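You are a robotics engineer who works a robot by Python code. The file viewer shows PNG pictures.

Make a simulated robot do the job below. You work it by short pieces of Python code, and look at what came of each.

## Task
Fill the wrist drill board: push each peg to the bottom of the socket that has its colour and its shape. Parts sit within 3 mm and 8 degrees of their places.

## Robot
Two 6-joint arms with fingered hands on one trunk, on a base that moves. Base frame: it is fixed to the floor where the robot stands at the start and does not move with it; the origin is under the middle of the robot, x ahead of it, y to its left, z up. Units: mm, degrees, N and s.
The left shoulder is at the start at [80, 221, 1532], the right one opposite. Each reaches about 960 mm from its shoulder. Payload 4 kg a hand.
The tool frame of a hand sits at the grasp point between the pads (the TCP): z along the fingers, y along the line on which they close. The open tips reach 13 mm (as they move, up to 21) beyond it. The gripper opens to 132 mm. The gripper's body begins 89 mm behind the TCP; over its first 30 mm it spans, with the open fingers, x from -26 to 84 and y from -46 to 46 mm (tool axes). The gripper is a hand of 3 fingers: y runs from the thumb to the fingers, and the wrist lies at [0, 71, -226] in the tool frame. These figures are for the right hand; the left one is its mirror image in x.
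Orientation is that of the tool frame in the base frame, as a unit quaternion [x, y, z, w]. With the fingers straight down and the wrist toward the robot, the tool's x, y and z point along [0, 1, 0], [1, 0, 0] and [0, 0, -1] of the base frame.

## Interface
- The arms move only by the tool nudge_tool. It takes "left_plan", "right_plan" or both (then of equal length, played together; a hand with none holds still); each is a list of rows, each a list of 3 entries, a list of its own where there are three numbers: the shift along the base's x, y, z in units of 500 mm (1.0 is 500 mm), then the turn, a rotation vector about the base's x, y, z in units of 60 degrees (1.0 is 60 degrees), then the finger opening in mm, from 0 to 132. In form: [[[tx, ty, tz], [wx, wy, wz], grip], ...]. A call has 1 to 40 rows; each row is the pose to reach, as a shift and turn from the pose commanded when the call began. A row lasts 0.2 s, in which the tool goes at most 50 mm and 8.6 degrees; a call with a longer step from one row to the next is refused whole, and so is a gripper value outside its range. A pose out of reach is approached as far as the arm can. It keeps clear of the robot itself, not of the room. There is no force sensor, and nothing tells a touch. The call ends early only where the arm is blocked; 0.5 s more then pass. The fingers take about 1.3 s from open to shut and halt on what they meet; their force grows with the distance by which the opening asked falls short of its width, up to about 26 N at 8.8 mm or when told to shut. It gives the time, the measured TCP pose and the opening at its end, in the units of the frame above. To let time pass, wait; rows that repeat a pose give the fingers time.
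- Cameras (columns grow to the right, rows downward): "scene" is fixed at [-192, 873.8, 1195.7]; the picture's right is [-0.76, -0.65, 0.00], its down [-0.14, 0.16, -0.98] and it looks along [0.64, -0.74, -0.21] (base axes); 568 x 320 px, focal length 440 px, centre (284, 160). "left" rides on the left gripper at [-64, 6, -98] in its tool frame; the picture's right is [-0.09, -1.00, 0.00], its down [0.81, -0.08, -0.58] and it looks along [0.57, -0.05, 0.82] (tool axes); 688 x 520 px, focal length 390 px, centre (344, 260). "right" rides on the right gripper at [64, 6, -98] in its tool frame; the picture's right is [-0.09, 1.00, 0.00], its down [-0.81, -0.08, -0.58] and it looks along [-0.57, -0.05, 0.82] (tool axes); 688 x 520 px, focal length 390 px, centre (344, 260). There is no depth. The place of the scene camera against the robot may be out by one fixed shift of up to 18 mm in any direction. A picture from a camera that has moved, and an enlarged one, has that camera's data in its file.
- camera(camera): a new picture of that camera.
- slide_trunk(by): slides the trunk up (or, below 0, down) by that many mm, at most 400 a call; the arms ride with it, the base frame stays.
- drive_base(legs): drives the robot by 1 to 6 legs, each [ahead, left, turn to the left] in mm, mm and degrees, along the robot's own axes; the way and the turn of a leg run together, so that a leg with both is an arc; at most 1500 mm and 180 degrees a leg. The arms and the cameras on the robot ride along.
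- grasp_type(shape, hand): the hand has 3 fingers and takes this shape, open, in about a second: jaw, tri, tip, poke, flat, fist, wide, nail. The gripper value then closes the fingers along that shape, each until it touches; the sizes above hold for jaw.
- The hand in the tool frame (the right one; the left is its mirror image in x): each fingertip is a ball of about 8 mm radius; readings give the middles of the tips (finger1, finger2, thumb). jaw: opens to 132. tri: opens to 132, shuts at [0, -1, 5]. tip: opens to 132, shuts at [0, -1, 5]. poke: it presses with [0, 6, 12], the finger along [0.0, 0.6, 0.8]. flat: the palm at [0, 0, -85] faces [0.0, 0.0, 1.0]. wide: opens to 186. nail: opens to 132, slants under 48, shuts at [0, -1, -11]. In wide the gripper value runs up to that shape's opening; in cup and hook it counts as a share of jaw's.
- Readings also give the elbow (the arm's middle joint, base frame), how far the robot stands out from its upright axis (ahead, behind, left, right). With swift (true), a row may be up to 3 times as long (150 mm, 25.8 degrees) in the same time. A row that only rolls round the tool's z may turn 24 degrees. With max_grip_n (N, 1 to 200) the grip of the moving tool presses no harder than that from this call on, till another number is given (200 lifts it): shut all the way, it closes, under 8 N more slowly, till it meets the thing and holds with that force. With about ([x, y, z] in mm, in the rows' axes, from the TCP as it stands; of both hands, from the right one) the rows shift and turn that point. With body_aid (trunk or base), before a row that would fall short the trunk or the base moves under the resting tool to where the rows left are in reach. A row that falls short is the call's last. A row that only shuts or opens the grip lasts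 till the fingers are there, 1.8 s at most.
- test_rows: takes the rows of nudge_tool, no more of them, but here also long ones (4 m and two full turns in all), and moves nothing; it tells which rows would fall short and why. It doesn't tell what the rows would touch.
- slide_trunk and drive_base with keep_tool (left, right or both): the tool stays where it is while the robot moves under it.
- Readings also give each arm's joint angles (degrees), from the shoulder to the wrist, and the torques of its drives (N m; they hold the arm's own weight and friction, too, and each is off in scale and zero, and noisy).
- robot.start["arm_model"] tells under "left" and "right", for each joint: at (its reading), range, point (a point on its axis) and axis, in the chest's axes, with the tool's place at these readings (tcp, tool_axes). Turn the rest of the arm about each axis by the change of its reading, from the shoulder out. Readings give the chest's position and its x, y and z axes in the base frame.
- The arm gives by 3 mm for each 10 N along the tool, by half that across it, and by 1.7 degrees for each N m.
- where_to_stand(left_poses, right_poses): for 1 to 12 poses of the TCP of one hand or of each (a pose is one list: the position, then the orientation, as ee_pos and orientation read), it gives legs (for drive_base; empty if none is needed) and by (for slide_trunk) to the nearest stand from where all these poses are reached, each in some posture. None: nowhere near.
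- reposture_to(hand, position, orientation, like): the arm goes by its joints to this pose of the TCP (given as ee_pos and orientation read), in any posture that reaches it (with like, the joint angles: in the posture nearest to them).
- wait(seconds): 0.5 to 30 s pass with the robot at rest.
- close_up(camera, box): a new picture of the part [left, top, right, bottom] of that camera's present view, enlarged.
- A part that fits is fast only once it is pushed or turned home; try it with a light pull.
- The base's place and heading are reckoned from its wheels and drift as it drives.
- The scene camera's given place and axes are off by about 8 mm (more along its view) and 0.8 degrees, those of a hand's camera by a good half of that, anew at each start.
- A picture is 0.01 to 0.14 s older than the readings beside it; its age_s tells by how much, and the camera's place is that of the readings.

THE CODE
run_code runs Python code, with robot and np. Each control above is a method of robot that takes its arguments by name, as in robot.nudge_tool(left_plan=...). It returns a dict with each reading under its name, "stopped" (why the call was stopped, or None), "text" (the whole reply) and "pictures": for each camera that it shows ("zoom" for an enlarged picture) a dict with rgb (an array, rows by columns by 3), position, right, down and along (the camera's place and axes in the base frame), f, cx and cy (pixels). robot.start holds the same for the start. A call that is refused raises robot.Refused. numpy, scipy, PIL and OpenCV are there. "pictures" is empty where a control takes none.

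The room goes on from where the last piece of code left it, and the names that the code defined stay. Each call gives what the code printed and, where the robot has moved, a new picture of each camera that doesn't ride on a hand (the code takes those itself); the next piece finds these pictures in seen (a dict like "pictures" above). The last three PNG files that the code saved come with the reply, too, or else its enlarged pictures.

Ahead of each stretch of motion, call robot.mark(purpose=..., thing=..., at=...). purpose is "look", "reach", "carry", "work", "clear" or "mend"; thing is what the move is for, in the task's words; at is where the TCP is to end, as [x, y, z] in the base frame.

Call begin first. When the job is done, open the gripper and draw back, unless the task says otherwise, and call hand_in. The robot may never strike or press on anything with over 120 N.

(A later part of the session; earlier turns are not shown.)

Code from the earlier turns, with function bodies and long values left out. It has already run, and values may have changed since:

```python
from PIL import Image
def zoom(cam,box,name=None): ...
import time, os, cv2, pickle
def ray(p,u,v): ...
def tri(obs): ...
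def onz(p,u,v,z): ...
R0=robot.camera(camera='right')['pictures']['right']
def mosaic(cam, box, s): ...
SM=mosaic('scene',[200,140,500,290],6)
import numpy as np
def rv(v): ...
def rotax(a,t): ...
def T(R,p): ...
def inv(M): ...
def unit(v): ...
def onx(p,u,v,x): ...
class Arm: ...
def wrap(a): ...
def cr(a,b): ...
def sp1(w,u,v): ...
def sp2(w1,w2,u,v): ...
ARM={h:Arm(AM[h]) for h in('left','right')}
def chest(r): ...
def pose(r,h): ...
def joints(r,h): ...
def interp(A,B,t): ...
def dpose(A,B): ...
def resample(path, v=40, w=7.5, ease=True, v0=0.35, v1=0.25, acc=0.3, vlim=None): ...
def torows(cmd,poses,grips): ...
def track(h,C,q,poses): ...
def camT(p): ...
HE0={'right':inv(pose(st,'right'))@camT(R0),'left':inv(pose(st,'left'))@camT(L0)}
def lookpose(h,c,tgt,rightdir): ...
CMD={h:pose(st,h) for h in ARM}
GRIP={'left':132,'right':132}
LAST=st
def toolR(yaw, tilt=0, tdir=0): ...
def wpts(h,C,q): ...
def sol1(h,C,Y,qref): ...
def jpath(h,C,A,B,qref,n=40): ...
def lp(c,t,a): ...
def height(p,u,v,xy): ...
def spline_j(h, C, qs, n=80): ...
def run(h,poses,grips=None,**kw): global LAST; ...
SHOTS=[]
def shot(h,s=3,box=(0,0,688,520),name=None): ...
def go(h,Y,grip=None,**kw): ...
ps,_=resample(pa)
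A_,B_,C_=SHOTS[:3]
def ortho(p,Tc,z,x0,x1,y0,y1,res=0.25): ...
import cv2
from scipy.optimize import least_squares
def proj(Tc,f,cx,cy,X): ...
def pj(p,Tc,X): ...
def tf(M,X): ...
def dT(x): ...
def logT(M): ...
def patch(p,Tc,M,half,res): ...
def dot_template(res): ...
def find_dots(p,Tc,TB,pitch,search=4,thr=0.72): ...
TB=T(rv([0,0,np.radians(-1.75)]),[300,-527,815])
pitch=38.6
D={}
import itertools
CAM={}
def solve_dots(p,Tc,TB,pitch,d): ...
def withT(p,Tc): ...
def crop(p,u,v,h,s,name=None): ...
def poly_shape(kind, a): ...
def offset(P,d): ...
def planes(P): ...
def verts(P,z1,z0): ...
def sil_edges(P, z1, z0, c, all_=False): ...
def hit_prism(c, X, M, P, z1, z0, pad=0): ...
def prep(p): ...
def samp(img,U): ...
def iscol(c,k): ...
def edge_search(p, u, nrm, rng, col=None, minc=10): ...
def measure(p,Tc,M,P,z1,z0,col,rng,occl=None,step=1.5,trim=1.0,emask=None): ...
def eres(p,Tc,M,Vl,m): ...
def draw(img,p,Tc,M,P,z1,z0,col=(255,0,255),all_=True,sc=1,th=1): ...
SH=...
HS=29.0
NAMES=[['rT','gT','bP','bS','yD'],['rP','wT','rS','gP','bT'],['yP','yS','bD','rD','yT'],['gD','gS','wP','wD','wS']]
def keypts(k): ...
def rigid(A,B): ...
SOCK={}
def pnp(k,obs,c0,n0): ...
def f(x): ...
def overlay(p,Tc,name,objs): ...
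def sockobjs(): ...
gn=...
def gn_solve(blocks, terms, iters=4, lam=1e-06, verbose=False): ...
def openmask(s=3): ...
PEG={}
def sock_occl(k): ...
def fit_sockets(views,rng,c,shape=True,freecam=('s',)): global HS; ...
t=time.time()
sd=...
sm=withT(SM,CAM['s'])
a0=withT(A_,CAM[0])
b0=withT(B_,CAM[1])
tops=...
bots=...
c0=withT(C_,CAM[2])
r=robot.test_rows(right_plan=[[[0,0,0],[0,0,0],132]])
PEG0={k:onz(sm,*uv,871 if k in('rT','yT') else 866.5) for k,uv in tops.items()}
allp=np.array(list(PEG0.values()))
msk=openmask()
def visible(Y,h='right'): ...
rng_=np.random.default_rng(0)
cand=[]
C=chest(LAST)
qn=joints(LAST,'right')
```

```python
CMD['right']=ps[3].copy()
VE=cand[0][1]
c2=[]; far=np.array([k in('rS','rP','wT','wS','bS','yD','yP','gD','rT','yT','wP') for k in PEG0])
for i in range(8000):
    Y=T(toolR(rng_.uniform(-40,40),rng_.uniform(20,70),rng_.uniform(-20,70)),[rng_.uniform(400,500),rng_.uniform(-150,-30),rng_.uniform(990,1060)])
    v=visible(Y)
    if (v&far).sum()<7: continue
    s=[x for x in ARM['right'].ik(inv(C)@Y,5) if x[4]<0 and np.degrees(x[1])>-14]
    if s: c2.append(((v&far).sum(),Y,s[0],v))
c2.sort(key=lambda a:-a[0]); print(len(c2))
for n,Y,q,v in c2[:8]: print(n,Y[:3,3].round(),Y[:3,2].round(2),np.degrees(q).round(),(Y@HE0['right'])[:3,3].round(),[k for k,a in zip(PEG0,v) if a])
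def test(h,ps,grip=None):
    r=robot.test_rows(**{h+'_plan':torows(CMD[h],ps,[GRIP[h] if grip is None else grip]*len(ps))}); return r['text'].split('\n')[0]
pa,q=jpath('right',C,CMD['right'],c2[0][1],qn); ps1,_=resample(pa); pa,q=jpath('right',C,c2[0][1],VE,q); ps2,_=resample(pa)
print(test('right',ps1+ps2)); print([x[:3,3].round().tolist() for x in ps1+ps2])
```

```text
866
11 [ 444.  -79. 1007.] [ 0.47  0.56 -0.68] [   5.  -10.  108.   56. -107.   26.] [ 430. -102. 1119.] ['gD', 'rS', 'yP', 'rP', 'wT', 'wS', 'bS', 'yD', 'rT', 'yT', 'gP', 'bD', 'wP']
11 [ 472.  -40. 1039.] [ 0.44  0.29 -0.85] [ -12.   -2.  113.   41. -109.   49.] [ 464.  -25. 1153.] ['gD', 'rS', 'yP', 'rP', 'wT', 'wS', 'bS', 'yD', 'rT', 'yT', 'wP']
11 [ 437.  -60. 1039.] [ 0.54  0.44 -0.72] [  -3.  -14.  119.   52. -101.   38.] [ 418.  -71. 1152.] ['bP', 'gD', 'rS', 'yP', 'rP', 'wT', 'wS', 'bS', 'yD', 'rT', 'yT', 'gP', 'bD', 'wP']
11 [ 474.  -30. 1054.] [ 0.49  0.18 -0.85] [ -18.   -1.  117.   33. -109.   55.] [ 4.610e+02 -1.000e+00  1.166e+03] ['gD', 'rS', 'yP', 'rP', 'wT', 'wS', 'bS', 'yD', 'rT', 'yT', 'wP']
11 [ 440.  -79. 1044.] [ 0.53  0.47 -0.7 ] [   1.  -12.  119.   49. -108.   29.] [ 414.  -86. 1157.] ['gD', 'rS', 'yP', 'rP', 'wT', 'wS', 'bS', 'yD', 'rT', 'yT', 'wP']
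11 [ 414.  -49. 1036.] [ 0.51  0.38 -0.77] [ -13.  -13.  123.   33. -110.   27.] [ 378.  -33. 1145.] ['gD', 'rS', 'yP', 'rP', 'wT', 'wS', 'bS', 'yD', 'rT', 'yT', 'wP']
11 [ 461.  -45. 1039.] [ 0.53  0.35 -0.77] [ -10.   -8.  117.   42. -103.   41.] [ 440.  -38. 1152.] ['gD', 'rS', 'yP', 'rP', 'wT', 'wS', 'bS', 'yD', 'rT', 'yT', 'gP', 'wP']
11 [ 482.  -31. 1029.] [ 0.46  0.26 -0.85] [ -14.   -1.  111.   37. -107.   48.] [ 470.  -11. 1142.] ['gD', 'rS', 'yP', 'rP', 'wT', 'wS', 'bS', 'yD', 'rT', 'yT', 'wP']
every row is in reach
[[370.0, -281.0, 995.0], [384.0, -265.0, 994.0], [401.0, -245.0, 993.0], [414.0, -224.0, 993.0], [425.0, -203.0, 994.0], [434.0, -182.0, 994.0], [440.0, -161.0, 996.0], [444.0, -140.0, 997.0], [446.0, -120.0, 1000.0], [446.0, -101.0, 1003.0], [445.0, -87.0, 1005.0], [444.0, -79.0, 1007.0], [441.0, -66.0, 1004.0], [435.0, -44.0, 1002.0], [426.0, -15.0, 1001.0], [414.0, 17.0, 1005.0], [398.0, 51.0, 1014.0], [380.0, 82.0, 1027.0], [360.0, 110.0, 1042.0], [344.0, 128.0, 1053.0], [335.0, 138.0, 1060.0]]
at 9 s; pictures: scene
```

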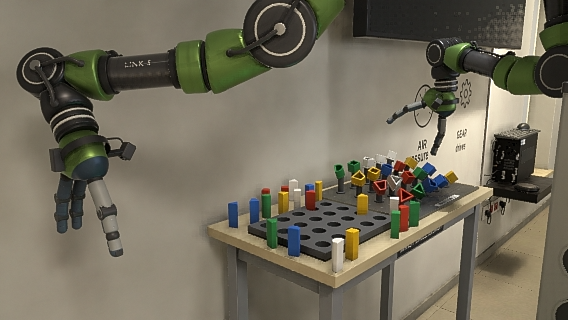

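```python
_run=run
def run(h,poses,grips=None,**kw):
    r=_run(h,poses,grips,**kw)
    for k in r:
        if 'out of reach' in k or 'short' in k: print('!!!',k,r[k])
    return r
robot.mark(purpose='look',thing='pegs',at=c2[0][1][:3,3].tolist())
r=go('right',c2[0][1]); p=shot('right',3,name='d.png'); p['mask']=openmask()
robot.mark(purpose='look',thing='pegs',at=VE[:3,3].tolist())
r=go('right',VE); p=shot('right',4,name='e.png'); p['mask']=cv2.resize(openmask().astype(np.uint8),(2752,2080),interpolation=cv2.INTER_NEAREST)>0
```

```text
t 11.6 err [-0.4  0.7  1.5] [-0.24  0.18 -0.26] open 132.0 q [4.9, -10.5, 0.0, 108.8, 56.4, -107.4, 26.5] chest [2.5, 1.0, 1530.8]
t 14.2 err [0.9 0.6 0.2] [ 0.15  0.12 -0.03] open 132.0 q [-58.1, 0.3, 0.0, 117.5, 14.7, -108.1, 68.4] chest [3.4, 1.9, 1531.1]
at 14 s; pictures: scene
```

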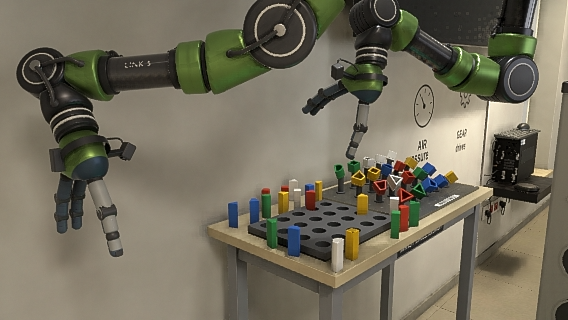

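View /workdir/runs/start0/d.png

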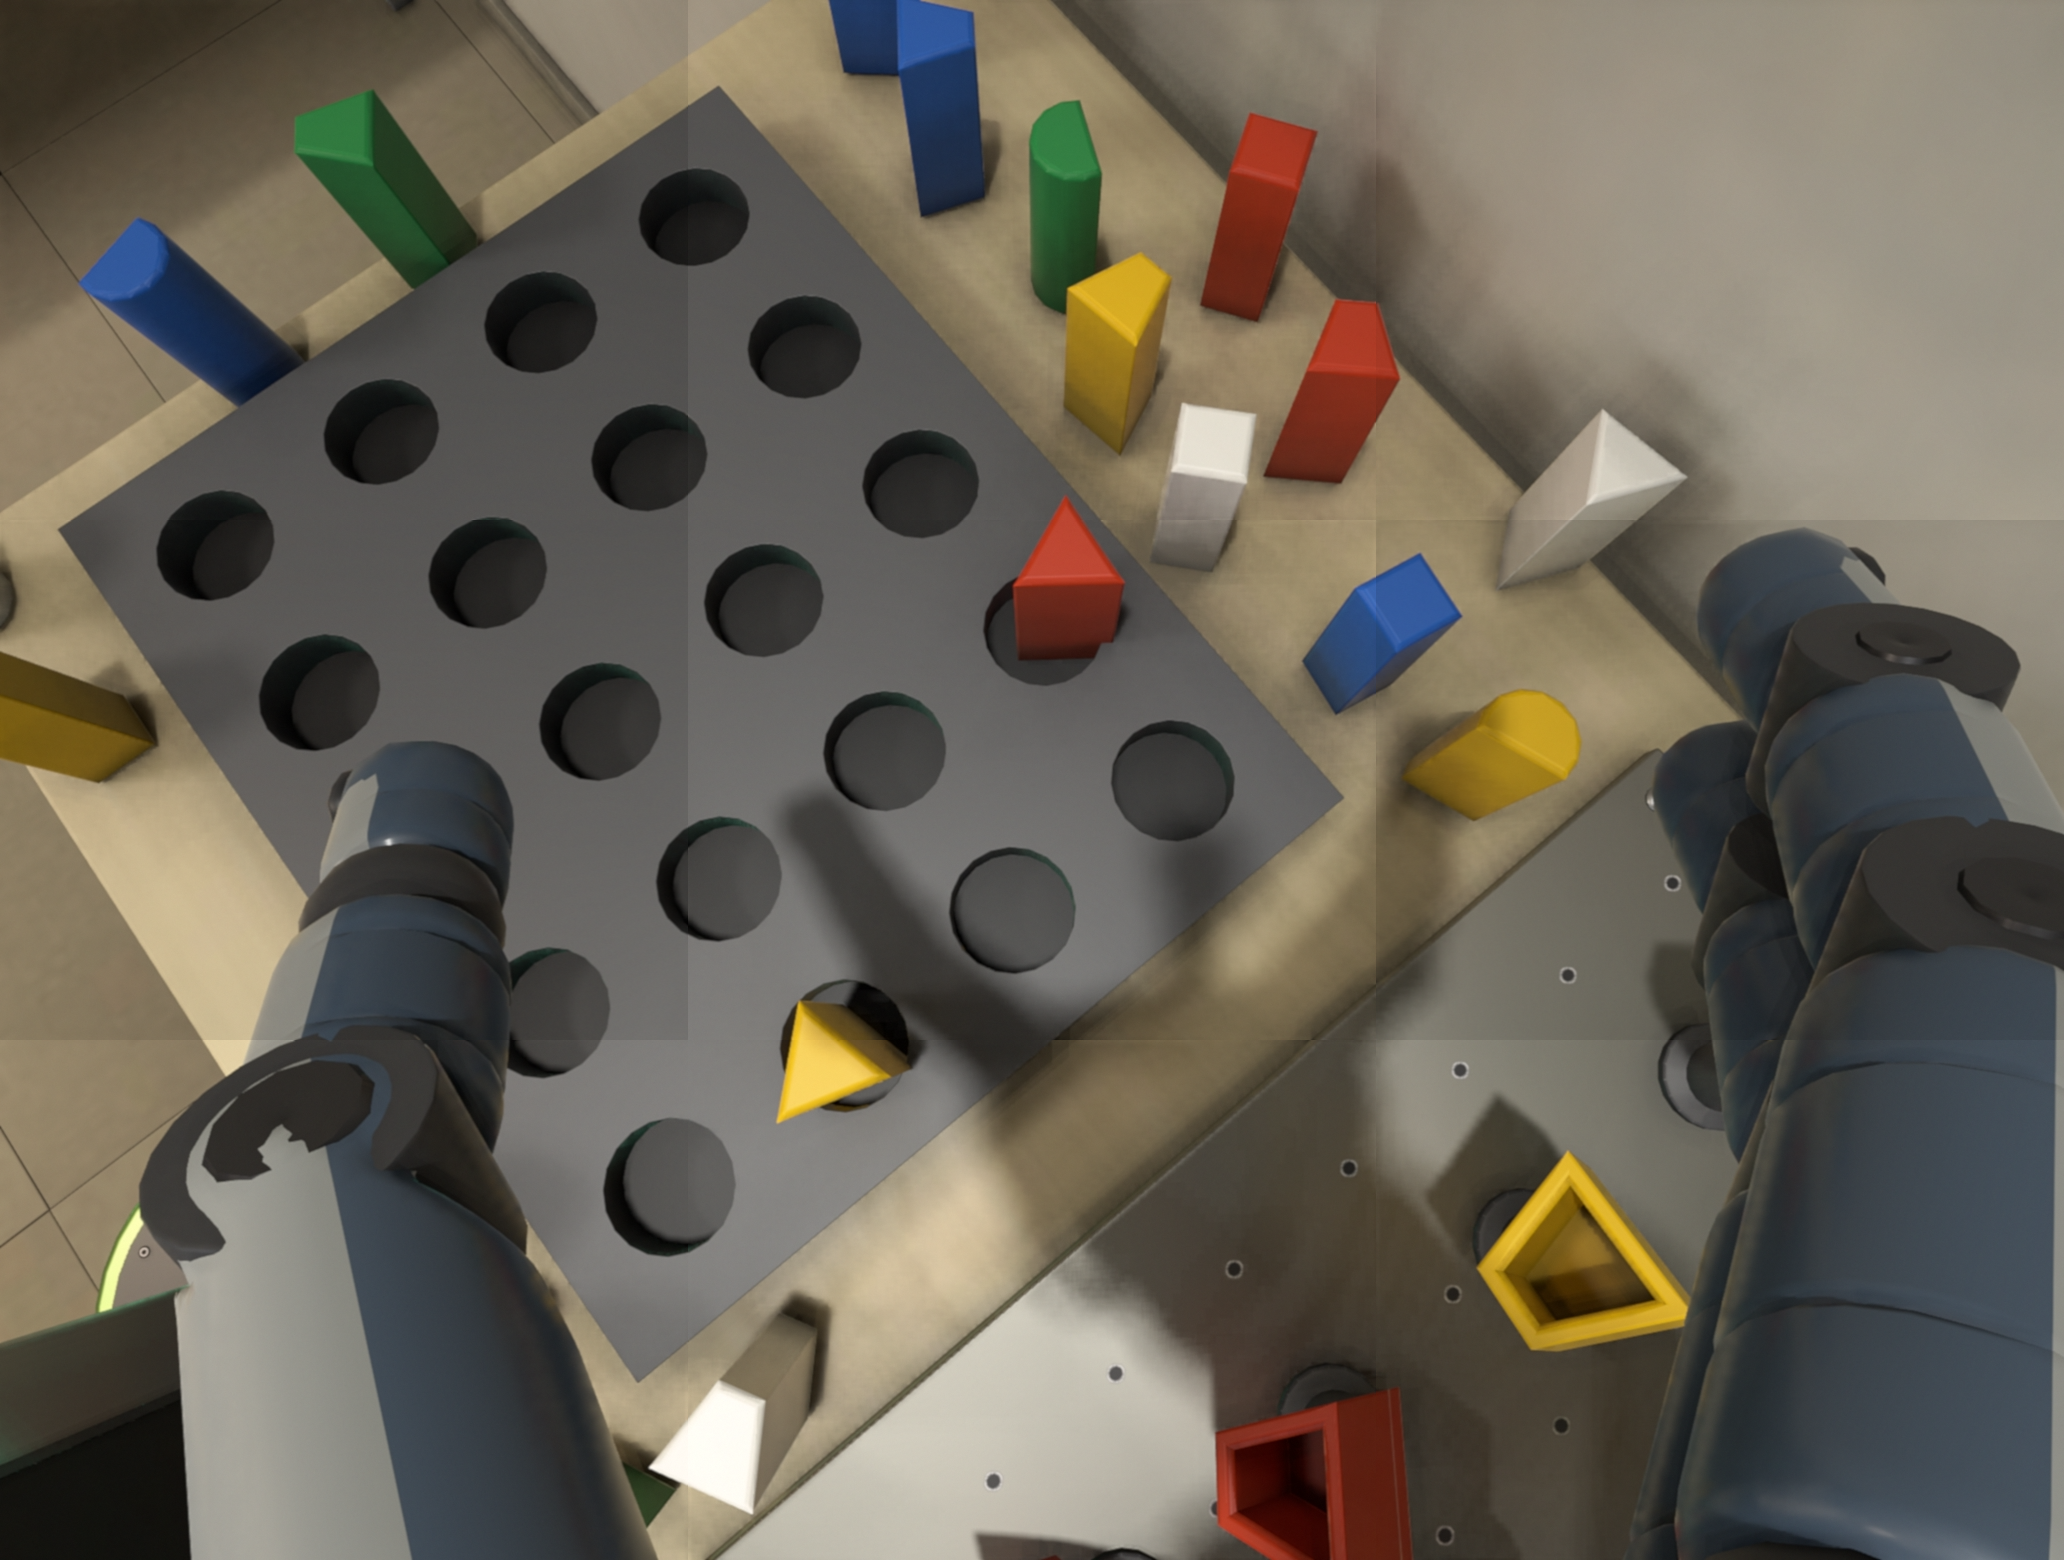

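View /workdir/runs/start0/e.png

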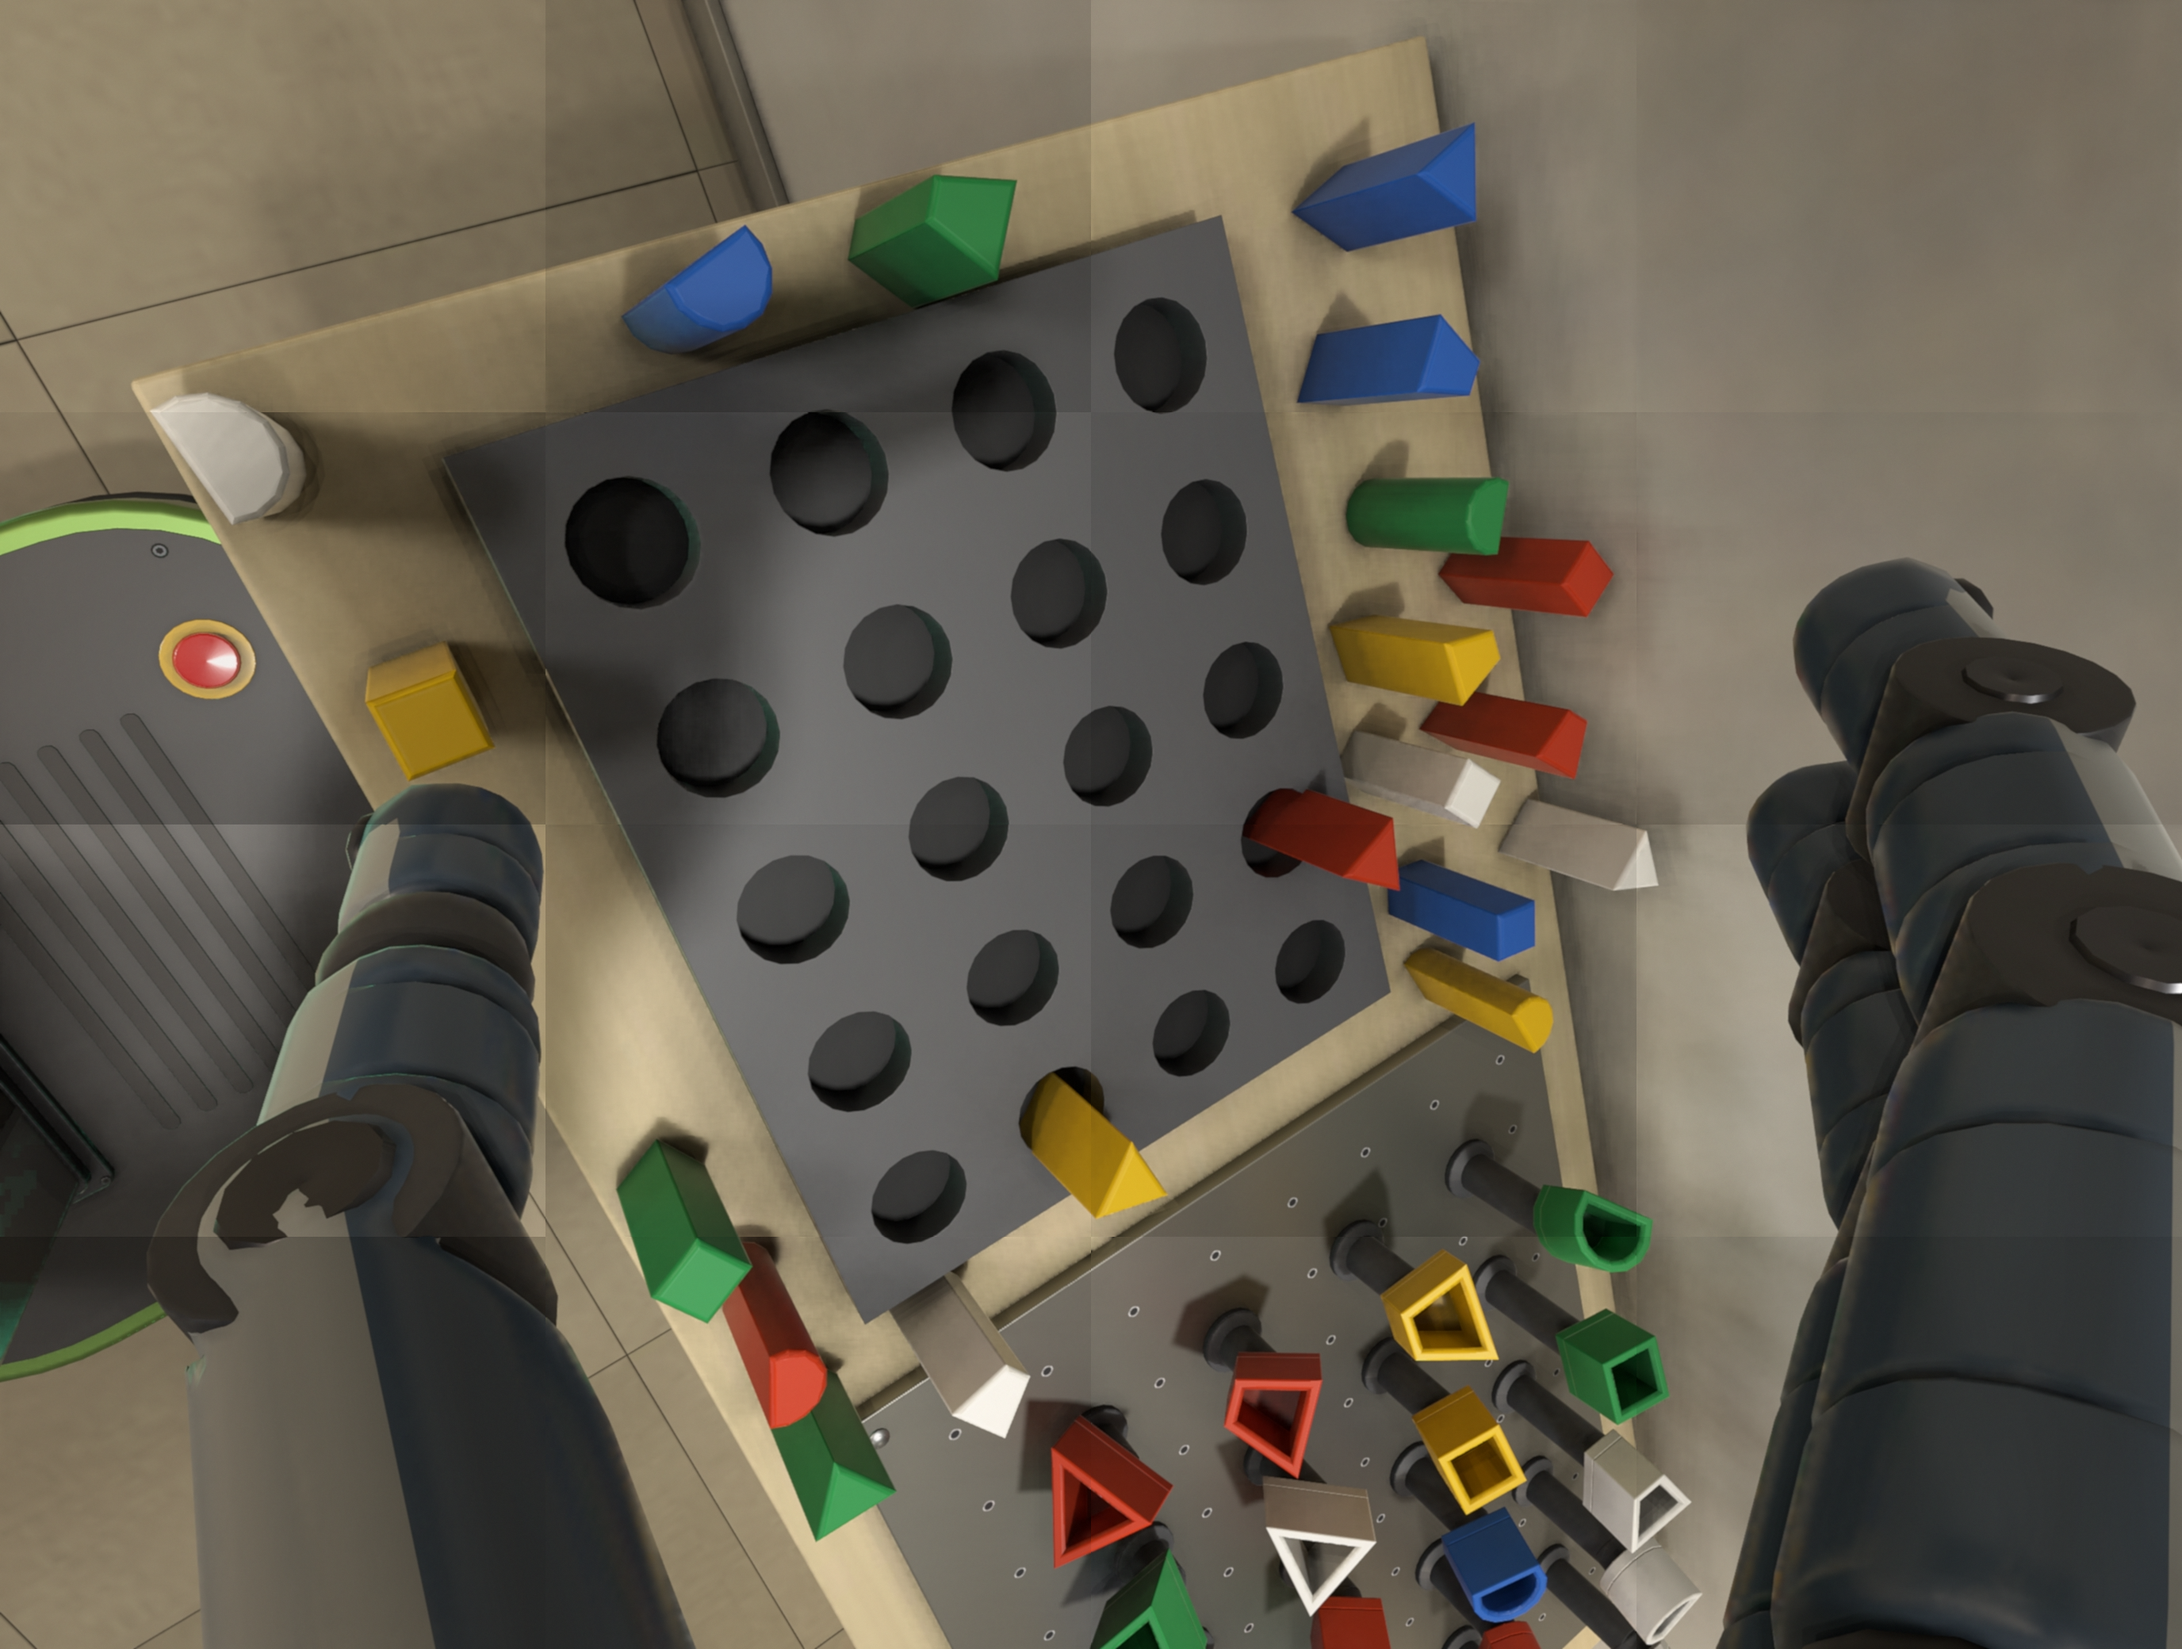

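```python
def register(p,Tc0,prior=None,search=6,verbose=True,use_pegs=False):
    Tc=Tc0
    d=find_dots(p,Tc,TB,pitch,search)
    def pri(Tc): x=logT(inv(Tc0)@Tc); return np.r_[x[:3]/3,x[3:]/0.01]*0.3
    for rng,c in((12,3),(6,1),(3,0.5),(2,0.4)):
        terms=[(['c'],pri,None)]
        if len(d):
            X=tf(TB,np.c_[d[:,:2]*pitch,0*d[:,0]]); terms.append((['c'],lambda Tc:4*(pj(p,Tc,X)-d[:,2:4]).ravel(),c*4))
            if rng==12 and len(d)>=6: Tc=gn_solve({'c':Tc},terms,6)[0]['c']
        for k,M in SOCK.items():
            P=poly_shape(k[1],SH[k[1]]); m=measure(p,Tc,M,P,0,-HS,k[0],rng*p['f']/1171,sock_occl(k))
            if m: terms.append((['c'],lambda Tc,M=M,V=verts(P,0,-HS),m=m:eres(p,Tc,M,V,m),c))
        b,sd=gn_solve({'c':Tc},terms,4); Tc=b['c']
        if rng==12: d=find_dots(p,Tc,TB,pitch,1.0)
    R=np.concatenate([t[1](Tc) for t in terms[1:]]); x=logT(inv(Tc0)@Tc)
    if verbose: print('reg',p['id'],'dots',len(d),'n',len(R),'med',np.median(np.abs(R)).round(2),'shift',x[:3].round(2),np.degrees(x[3:]).round(2),'sd',sd['c'][:3].round(2))
    return Tc
for p in SHOTS[3:5]: CAM[p['id']]=register(p,camT(p))
PC={'bT':[(1494,124),(1496,223),(1437,177)],'bP':[(1461,319),(1500,369),(1488,400),(1438,394)],'gD':[(1529,489),(1517,561),(1487,520)],'rS':[(1611,548),(1635,581),(1608,625),(1587,591)],
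'yP':[(1513,638),(1520,667),(1482,714),(1466,657)],'rP':[(1592,719),(1608,735),(1595,788),(1560,756)],'wS':[(1493,769),(1521,793),(1497,838),(1467,812)],'wT':[(1669,842),(1680,897),(1636,902)],
'bS':[(1555,913),(1555,958),(1519,974),(1520,929)],'yD':[(1531,1028),(1556,1067),(1570,1022)],'rT':[(1411,828),(1418,902),(1366,887)],'yT':[(1147,1157),(1183,1212),(1112,1235)],'gP':[(948,177),(1030,183),(1010,279),(941,224)],
'bD':[(755,229),(676,291),(765,325)],'wD':[(152,415),(237,531),(280,435)],'yS':[(460,679),(500,757),(414,791),(371,712)],'gS':[(711,1255),(762,1284),(717,1341),(661,1312)],'rD':[(783,1377),(784,1446),(837,1397)],
'gT':[(848,1484),(907,1511),(828,1562)],'wP':[(1023,1382),(1043,1395),(1019,1457),(966,1435)]}
e0=withT(SHOTS[4],CAM[4]); ZT=806.5
PSH={'S':np.array([9.0]),'T':np.array([7.3]),'P':np.array([11.5,5.2,10.0]),'D':np.array([11.2,7.8,11.9,-2.0,10.4,2.4,7.0,5.9,2.5,7.8])}
for k,uv in PC.items():
    z=871 if k in('rT','yT') else 866.5
    P=np.array([onz(e0,u*1.2441,v*1.2441,z) for u,v in uv]); K=poly_shape(k[1],PSH[k[1]])
    if k[1]=='D': K=np.array([K[0],K[1],[0,K[:,1].max()]])
    K=np.c_[K,np.zeros(len(K))]; best=None
    for pm in itertools.permutations(range(len(P))):
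        if k[1]=='D' and pm[2]!=2: continue
        M=rigid(K,P[list(pm)]); e=np.linalg.norm(tf(M,K)-P[list(pm)])
        if M[2,2]>0 and (best is None or e<best[0]): best=(e,M)
    PEG[k]=best[1]; print(k,PEG[k][:3,3].round(1),np.linalg.norm(P-np.roll(P,-1,0),axis=1).round(1),round(best[0],1))
```

```text
reg 3 dots 4 n 163 med 0.27 shift [ 4.72  0.28 -7.15] [-0.05 -0.21  0.27] sd [0.35 0.34 0.16]
reg 4 dots 26 n 939 med 0.33 shift [5.18 7.92 5.82] [ 0.13 -0.01  0.04] sd [0.11 0.1  0.11]
bT [588.1 156.1 866.5] [25.4 25.2 25.2] 0.1
bP [574.  106.2 866.5] [21.2  9.7 19.9 21.8] 1.2
gD [576.3  59.  866.5] [22.  19.1 19.1] 0.3
rS [616.5  21.7 866.5] [17.5 17.9 16.6 16.5] 2.0
yP [561.7  15.9 866.5] [10.5 20.7 20.8 20.3] 1.8
rP [595.6 -29.3 866.5] [10.9 18.8 23.2 18. ] 2.9
wS [550.7 -27.8 866.5] [16.9 17.2 18.2 16.7] 1.3
wT [621.  -96.3 866.5] [25.2 24.9 25.6] 0.4
bS [557.2 -87.8 866.5] [17.5 17.7 17.1 17. ] 1.3
yD [ 558.1 -128.4  866.5] [24.2 17.6 20.2] 2.0
rT [503.8 -28.  871. ] [25.8 23.5 23.9] 1.7
yT [387.5 -81.6 871. ] [26.  24.9 25.6] 0.6
gP [437.5 184.9 866.5] [20.6 21.9 19.9 10.1] 1.1
bD [377.2 185.4 866.5] [22.  19.  19.1] 0.3
wD [275.8 185.7 866.5] [22.7 19.8 19.4] 0.5
yS [281.3 124.6 866.5] [18.  17.8 17.9 17.7] 0.3
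gS [271.1 -31.6 866.5] [17.3 17.9 18.3 17.9] 0.6
rD [278.4 -78.1 866.5] [21.7 18.2 18.5] 0.9
gT [ 274.5 -123.3  866.5] [23.9 24.9 24.8] 1.0
wP [ 324.8 -125.6  866.5] [ 9.7 20.8 22.7 21.9] 0.9
at 14 s; pictures: none, as the robot has not moved
```

```python
NOM=HE0['right'].copy(); NOM[:3,3]=[64,6,-98]
def scl(M,s,o=np.array([430,-360,815.])): M=M.copy(); M[:3,3]=o+(M[:3,3]-o)*s; return M
for src in('given','cmd','read','fk'):
  for fixs in(None,1.0,40/38.6):
    def tool(p):
        if src=='given': return camT(p)@inv(NOM)
        if src=='cmd': return p['cmd'] if p['id']!=2 else ps[3]
        if src=='read': return pose(p['read'],'right')
        return chest(p['read'])@ARM['right'].fk(joints(p['read'],'right'))
    O=T(np.eye(3),[430,-360,815.])
    def f(x):
        s=fixs or 1+x[12]; r=[]
        for p in SHOTS[:5]:
            e=logT(inv(tool(p)@NOM@dT(x[6:12]))@O@dT(x[:6])@inv(O)@scl(CAM[p['id']],s)); r.append(np.r_[e[:3]/1.0,np.degrees(e[3:])/0.2])
        return np.r_[np.concatenate(r),x[6:9]/4,np.degrees(x[9:12])/0.5]
    s=least_squares(f,np.zeros(13)); x=s.x
    print(src,fixs,'cost',s.cost.round(1),'board',x[:3].round(1),np.degrees(x[3:6]).round(2),'he',x[6:9].round(1),np.degrees(x[9:12]).round(2),'pitch',round(38.6*(fixs or 1+x[12]),2))
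    if fixs is None: print(s.fun[:30].reshape(5,6).round(1))
```

```text
given None cost 5.8 board [-4.2  1.3 -8.3] [ 0.03 -0.04 -0.2 ] he [-4.6 -4.8 -7.9] [ 0.05 -0.07  0.29] pitch 39.89
[[-0.5  0.3  0.1 -0.5 -0.2 -0.3]
 [ 0.7 -0.6 -0.3  0.2  0.4 -0. ]
 [-0.6  0.2 -0.5  0.5  0.1 -0. ]
 [ 0.3 -0.3 -0.4 -0.2 -0.5  0.9]
 [-0.2  0.   0.6  0.1  0.1 -0.3]]
given 1.0 cost 58.9 board [-0.8  4.7 -0.6] [-0.03  0.11 -0.32] he [ 3.7 -2.9 -0.7] [-0.01 -0.2   0.34] pitch 38.6
given 1.0362694300518134 cost 6.3 board [-4.5  1.1 -9. ] [ 0.04 -0.05 -0.19] he [-5.3 -5.  -8.6] [ 0.05 -0.05  0.29] pitch 40.0
cmd None cost 9.8 board [-4.9  0.9 -8.1] [-0.14 -0.19 -0.09] he [-6.2 -4.3 -7.4] [-0.08  0.16  0.12] pitch 39.97
[[-0.2  0.5  0.8  0.1  0.  -0.1]
 [ 0.5 -1.  -1.1 -0.3  0.8 -0.1]
 [-0.9  1.   0.2 -0.7  0.  -0.8]
 [ 0.7 -0.6 -0.9 -0.2 -0.3  1.2]
 [-0.5 -0.1  0.6  1.  -0.5 -0.2]]
cmd 1.0 cost 69.8 board [-1.2  4.5  0. ] [-0.2  -0.03 -0.21] he [ 2.6 -2.3  0.4] [-0.14  0.02  0.17] pitch 38.6
cmd 1.0362694300518134 cost 9.8 board [-4.9  0.9 -8.3] [-0.14 -0.19 -0.09] he [-6.4 -4.4 -7.6] [-0.08  0.16  0.12] pitch 40.0
read None cost 5.8 board [-5.8  0.8 -5.8] [-0.05 -0.02 -0.27] he [-4.2 -4.2 -9.3] [ 0.03 -0.11  0.19] pitch 39.99
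[[-0.3  0.4 -0.   0.1  0.1  0.2]
 [ 0.4 -0.4 -0.  -0.1 -0.2 -0.2]
 [-0.4 -0.6 -0.  -0.4 -0.6 -0.3]
 [ 0.5 -0.2 -0.4  0.5 -0.   0.6]
 [-0.4  0.6 -0.1 -0.2  0.6 -0.1]]
read 1.0 cost 68.0 board [-2.1  4.5  2.5] [-0.11  0.14 -0.39] he [ 4.7 -2.1 -1.4] [-0.03 -0.25  0.24] pitch 38.6
read 1.0362694300518134 cost 5.8 board [-5.9  0.8 -5.8] [-0.05 -0.02 -0.27] he [-4.2 -4.2 -9.4] [ 0.03 -0.11  0.19] pitch 40.0
fk None cost 5.6 board [-8.6  1.8 -5.4] [ 0.03 -0.16 -0.38] he [-3.9 -4.9 -9. ] [ 0.01 -0.1   0.36] pitch 39.83
[[-0.5  0.5 -0.4  0.   0.   0. ]
 [ 0.4 -0.6  0.1 -0.3  0.2 -0.2]
 [-0.3 -0.5 -0.3 -0.2 -0.  -0.2]
 [ 0.2 -0.2 -0.1 -0.  -0.3  0.8]
 [-0.1  0.5  0.2  0.4  0.  -0.2]]
fk 1.0 cost 53.9 board [-5.3  5.   1.9] [-0.02 -0.02 -0.49] he [ 4. -3. -2.] [-0.05 -0.23  0.41] pitch 38.6
fk 1.0362694300518134 cost 6.6 board [-9.   1.4 -6.5] [ 0.04 -0.18 -0.37] he [ -5.   -5.2 -10. ] [ 0.02 -0.08  0.36] pitch 40.0
at 14 s; pictures: none, as the robot has not moved
```

```python
s_=40/38.6; O=T(np.eye(3),[430,-360,815.]); Wc=O@dT(np.r_[-5.3,0.9,-7,np.radians([-0.03,-0.06,-0.2])])@inv(O)
for k in SOCK: SOCK[k]=Wc@scl(SOCK[k],s_)
for k in PEG: PEG[k]=Wc@scl(PEG[k],s_)
for k in CAM: CAM[k]=Wc@scl(CAM[k],s_)
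TB=Wc@scl(TB,s_); pitch=40.0; HS*=s_
for k in SH: SH[k]=SH[k]*s_; PSH[k]=PSH[k]*s_
HE={'right':NOM@dT(np.r_[-5,-4.5,-8.7,np.radians([0.02,-0.05,0.2])])}
print(HE['right'],TB)
PL=62.0
up=TB[:3,2]
RACK=['rT','yT']
def pegpoly(k): return poly_shape(k[1],PSH[k[1]])
def occl_all(skip):
    def f(c,X):
        o=np.zeros(len(X),bool)
        for j,M in SOCK.items():
            if ('s',j)!=skip: o|=hit_prism(c,X,M,poly_shape(j[1],SH[j[1]]),0,-HS,0.8)
        for j,M in PEG.items():
            if ('p',j)!=skip: o|=hit_prism(c,X,M,pegpoly(j),0,-PL,0.8)
        if RACKM is not None: o|=hit_prism(c,X,*RACKM,0.3)
        return o
    return f
sm=withT(SM,CAM['s']); d0=withT(SHOTS[3],CAM[3]); e0=withT(SHOTS[4],CAM[4]); k_=1.2441
cs=[tri([(d0,719,86),(e0,1239*k_,218*k_)]),tri([(d0,1343,797),(e0,1410*k_,1005*k_)]),tri([(d0,638,1382),(e0,877*k_,1342*k_)]),tri([(d0,59,529),(e0,448*k_,464*k_)])]
for c in cs: print(c)
cs=np.array([c[0] for c in cs]); RACKM=(np.eye(4),cs[::-1,:2].copy(),cs[:,2].mean(),790.)
print(planes(RACKM[1]))
print(tri([(sm,44,519),(e0,1445*k_,37*k_)]),tri([(sm,818,822),(e0,134*k_,386*k_)]))
print('wall',tri([(withT(B_,CAM[1]),791,1466),(withT(C_,CAM[2]),963,1371)]))
```

```text
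[[-9.70486963e-02 -8.14493232e-01 -5.71998536e-01  7.31139341e+01]
 [ 9.95276912e-01 -8.07643070e-02 -5.38608814e-02  1.83099434e+00]
 [-2.32774199e-03 -5.74524065e-01  8.18484380e-01 -1.02527206e+02]
 [ 0.00000000e+00  0.00000000e+00  0.00000000e+00  1.00000000e+00]] [[ 9.99420346e-01  3.40276070e-02 -1.04628133e-03  2.89381740e+02]
 [-3.40270715e-02  9.99420773e-01  5.25425295e-04 -5.31685711e+02]
 [ 1.06355427e-03 -4.89518840e-04  9.99999315e-01  8.07949100e+02]
 [ 0.00000000e+00  0.00000000e+00  0.00000000e+00  1.00000000e+00]]
(array([536.57624081, 185.21405899, 818.81567562]), [np.float64(0.16762323754710634), np.float64(0.167623237546924)])
(array([ 526.15353476, -104.12618041,  819.19037854]), [np.float64(0.060267730383764026), np.float64(0.060267730383720845)])
(array([292.4906091 , -95.95322614, 819.23717269]), [np.float64(0.08284920291667781), np.float64(0.08284920291684399)])
(array([302.5104214 , 193.62838237, 818.99452173]), [np.float64(0.7043120550676992), np.float64(0.704312055067825)])
(array([[-0.99940192,  0.0345803 ],
       [-0.03495616, -0.99938885],
       [ 0.99935183, -0.03599897],
       [ 0.03592533,  0.99935448]]), array([-295.63376865,   85.67023456,  529.56093142,  204.37117743]))
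(array([649.15897095, 215.65538957, 798.51417389]), [np.float64(0.36522563320707174), np.float64(0.36522563320734036)]) (array([250.88369943, 229.32740685, 798.24915148]), [np.float64(0.4870557329919385), np.float64(0.4870557329918342)])
wall (array([ 627.18372559, -814.88904077,  766.02745662]), [np.float64(0.12270080347422255), np.float64(0.12270080347428555)])
at 14 s; pictures: none, as the robot has not moved
```

```python
def upright(M,z=None):
    x=M[:3,0]-up*(M[:3,0]@up); x=unit(x); return T(np.array([x,np.cross(up,x),up]).T,M[:3,3])
for k in PEG: PEG[k]=upright(PEG[k])
for p in SHOTS[:5]: D[p['id']]=find_dots(p,CAM[p['id']],TB,pitch,1.0)
def fit_all(views,rng,c,shape=True):
    global HS,PL
    b={}; terms=[]
    b.update({'s'+k:M for k,M in SOCK.items()}); b.update({'p'+k:M for k,M in PEG.items()})
    b.update({'sh'+k:v for k,v in SH.items()}); b.update({'ph'+k:v for k,v in PSH.items()}); b['H']=np.array([HS]); b['L']=np.array([PL]); b['zt']=np.array([-9.0])
    for p in views:
        cn='cam%s'%p['id']; b[cn]=CAM[p['id']]; d=D.get(p['id'],[])
        if len(d): terms.append(([cn],lambda Tc,p=p,d=d,X=tf(TB,np.c_[d[:,:2]*pitch,0*d[:,0]]):5*(pj(p,Tc,X)-d[:,2:4]).ravel(),1.5))
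        for k,M in SOCK.items():
            m=measure(p,CAM[p['id']],M,poly_shape(k[1],SH[k[1]]),0,-HS,k[0],min(rng,3),occl_all(('s',k)))
            if m: terms.append(([cn,'s'+k,'sh'+k[1],'H'],lambda Tc,M,a,H,p=p,m=m,k=k:eres(p,Tc,M,verts(poly_shape(k[1],a),0,-H[0]),m),c))
        for k,M in PEG.items():
            m=measure(p,CAM[p['id']],M,pegpoly(k),0,-PL,k[0],rng,occl_all(('p',k)))
            if m: terms.append(([cn,'p'+k,'ph'+k[1],'L'],lambda Tc,M,a,H,p=p,m=m,k=k:eres(p,Tc,M,verts(poly_shape(k[1],a),0,-H[0]),m),c))
    for k in PEG:
        terms.append((['p'+k],lambda M:(M[:3,:2].T@up)/0.0005,None))
        if k not in RACK: terms.append((['p'+k,'L','zt'],lambda M,L,z:np.array([(tf(inv(TB),M[:3,3])[2]-L[0]-z[0])/0.02]),None))
    for n,S in(('sh',SH),('ph',PSH)):
        terms.append(([n+'D'],lambda a,a0=S['D'].copy():np.r_[(a-a0)*2.0,(a[1]-a[-1])*100],None))
        if not shape:
            for k in S: terms.append(([n+k],lambda a,a0=S[k].copy():(a-a0)*100.0,None))
    b,sd=gn_solve(b,terms,3)
    for k in SOCK: SOCK[k]=b['s'+k]
    for k in PEG: PEG[k]=b['p'+k]
    for k in SH: SH[k]=b['sh'+k]; PSH[k]=b['ph'+k]
    HS=b['H'][0]; PL=b['L'][0]
    for p in views: CAM[p['id']]=b['cam%s'%p['id']]
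    R=[t[1](*[b[n] for n in t[0]]) for t in terms if t[2] and len(t[0])==4 and t[0][1][0]=='p']
    print(rng,'n',sum(map(len,R)),'med',np.median(np.abs(np.concatenate(R))).round(2),'H',round(HS,2),'L',round(PL,2),b['zt'])
    return sd
for rng,c,sh in((14,4,False),(10,2,True),(6,1,True),(3,0.6,True),(2,0.5,True)): sd=fit_all(SHOTS[:5]+[SM],rng,c,sh)
print({k:v.round(2) for k,v in SH.items()},{k:v.round(2) for k,v in PSH.items()})
for k,M in PEG.items(): print(k,M[:3,3].round(1),np.degrees(np.arctan2(M[1,1],M[0,1])).round(1),sd['p'+k][:3].round(2),np.degrees(sd['p'+k][5]).round(2))
p=SHOTS[3]; im=p['rgb'].copy()
for k,M in PEG.items(): draw(im,p,CAM[3],M,pegpoly(k),0,-PL)
for H_,col in((NOM,(255,255,0)),(HE['right'],(255,0,255))):
    for X in LAST['right_fingertips']:
        u=pj(p,H_,X)[0]; dd=np.linalg.norm(np.array(X)-H_[:3,3]); cv2.circle(im,(int(u[0]),int(u[1])),int(8/dd*1171),col,2)
Image.fromarray(im).save('o2.png')
```

```text
14 n 5291 med 0.39 H 28.95 L 60.47 [-7.63214703]
10 n 5119 med 0.31 H 28.94 L 60.41 [-7.57521412]
6 n 5066 med 0.26 H 28.93 L 60.38 [-7.54036348]
3 n 5018 med 0.23 H 28.92 L 60.36 [-7.53692439]
2 n 4986 med 0.22 H 28.92 L 60.34 [-7.51925239]
{'S': array([13.96]), 'T': array([12.22]), 'P': array([18.08,  8.8 , 14.96]), 'D': array([15.6 , 12.73, 17.01, -2.77, 14.96,  4.23, 10.16,  9.77,  3.54,
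       12.73])} {'S': array([9.41]), 'T': array([7.69]), 'P': array([11.95,  5.43, 10.36]), 'D': array([11.65,  8.27, 12.32, -2.63, 10.44,  3.02,  5.76,  6.64,  2.04,
        8.27])}
bT [591.3 175.1 860.7] 47.9 [0.07 0.07 0.05] 0.27
bP [576.5 123.2 860.7] -38.2 [0.06 0.05 0.05] 0.2
gD [578.9  74.1 860.7] 153.2 [0.06 0.07 0.05] 0.38
rS [620.   35.2 860.8] 31.3 [0.05 0.06 0.05] 0.21
yP [563.4  29.6 860.8] 5.4 [0.05 0.06 0.05] 0.3
rP [598.1 -18.4 860.8] 43.6 [0.06 0.05 0.05] 0.22
wS [550.9 -16.3 860.8] 39.4 [0.05 0.06 0.05] 0.26
wT [624.5 -87.9 860.9] -174.5 [0.06 0.06 0.05] 0.3
bS [558.2 -78.4 860.8] -102.4 [0.05 0.04 0.05] 0.35
yD [ 559.6 -120.5  860.8] 15.8 [0.04 0.07 0.05] 0.36
rT [502.2 -16.  865.7] 50.8 [0.04 0.05 0.08] 0.22
yT [381.6 -70.9 865.5] 70.8 [0.04 0.05 0.06] 0.17
gP [434.7 205.4 860.5] 145.2 [0.06 0.06 0.05] 0.2
bD [371.9 206.4 860.5] -73.7 [0.06 0.07 0.05] 0.24
wD [266.3 207.5 860.4] 0.8 [0.09 0.1  0.05] 0.49
yS [272.3 143.5 860.4] -91.7 [0.05 0.07 0.05] 0.23
gS [260.6 -18.9 860.5] -155.0 [0.07 0.05 0.05] 0.25
rD [268.1 -67.1 860.5] -24.3 [0.11 0.1  0.05] 0.46
gT [ 264.2 -114.1  860.5] -35.9 [0.07 0.07 0.05] 0.23
wP [ 316.1 -116.7  860.6] 28.0 [0.06 0.04 0.05] 0.26
at 14 s; pictures: none, as the robot has not moved
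```

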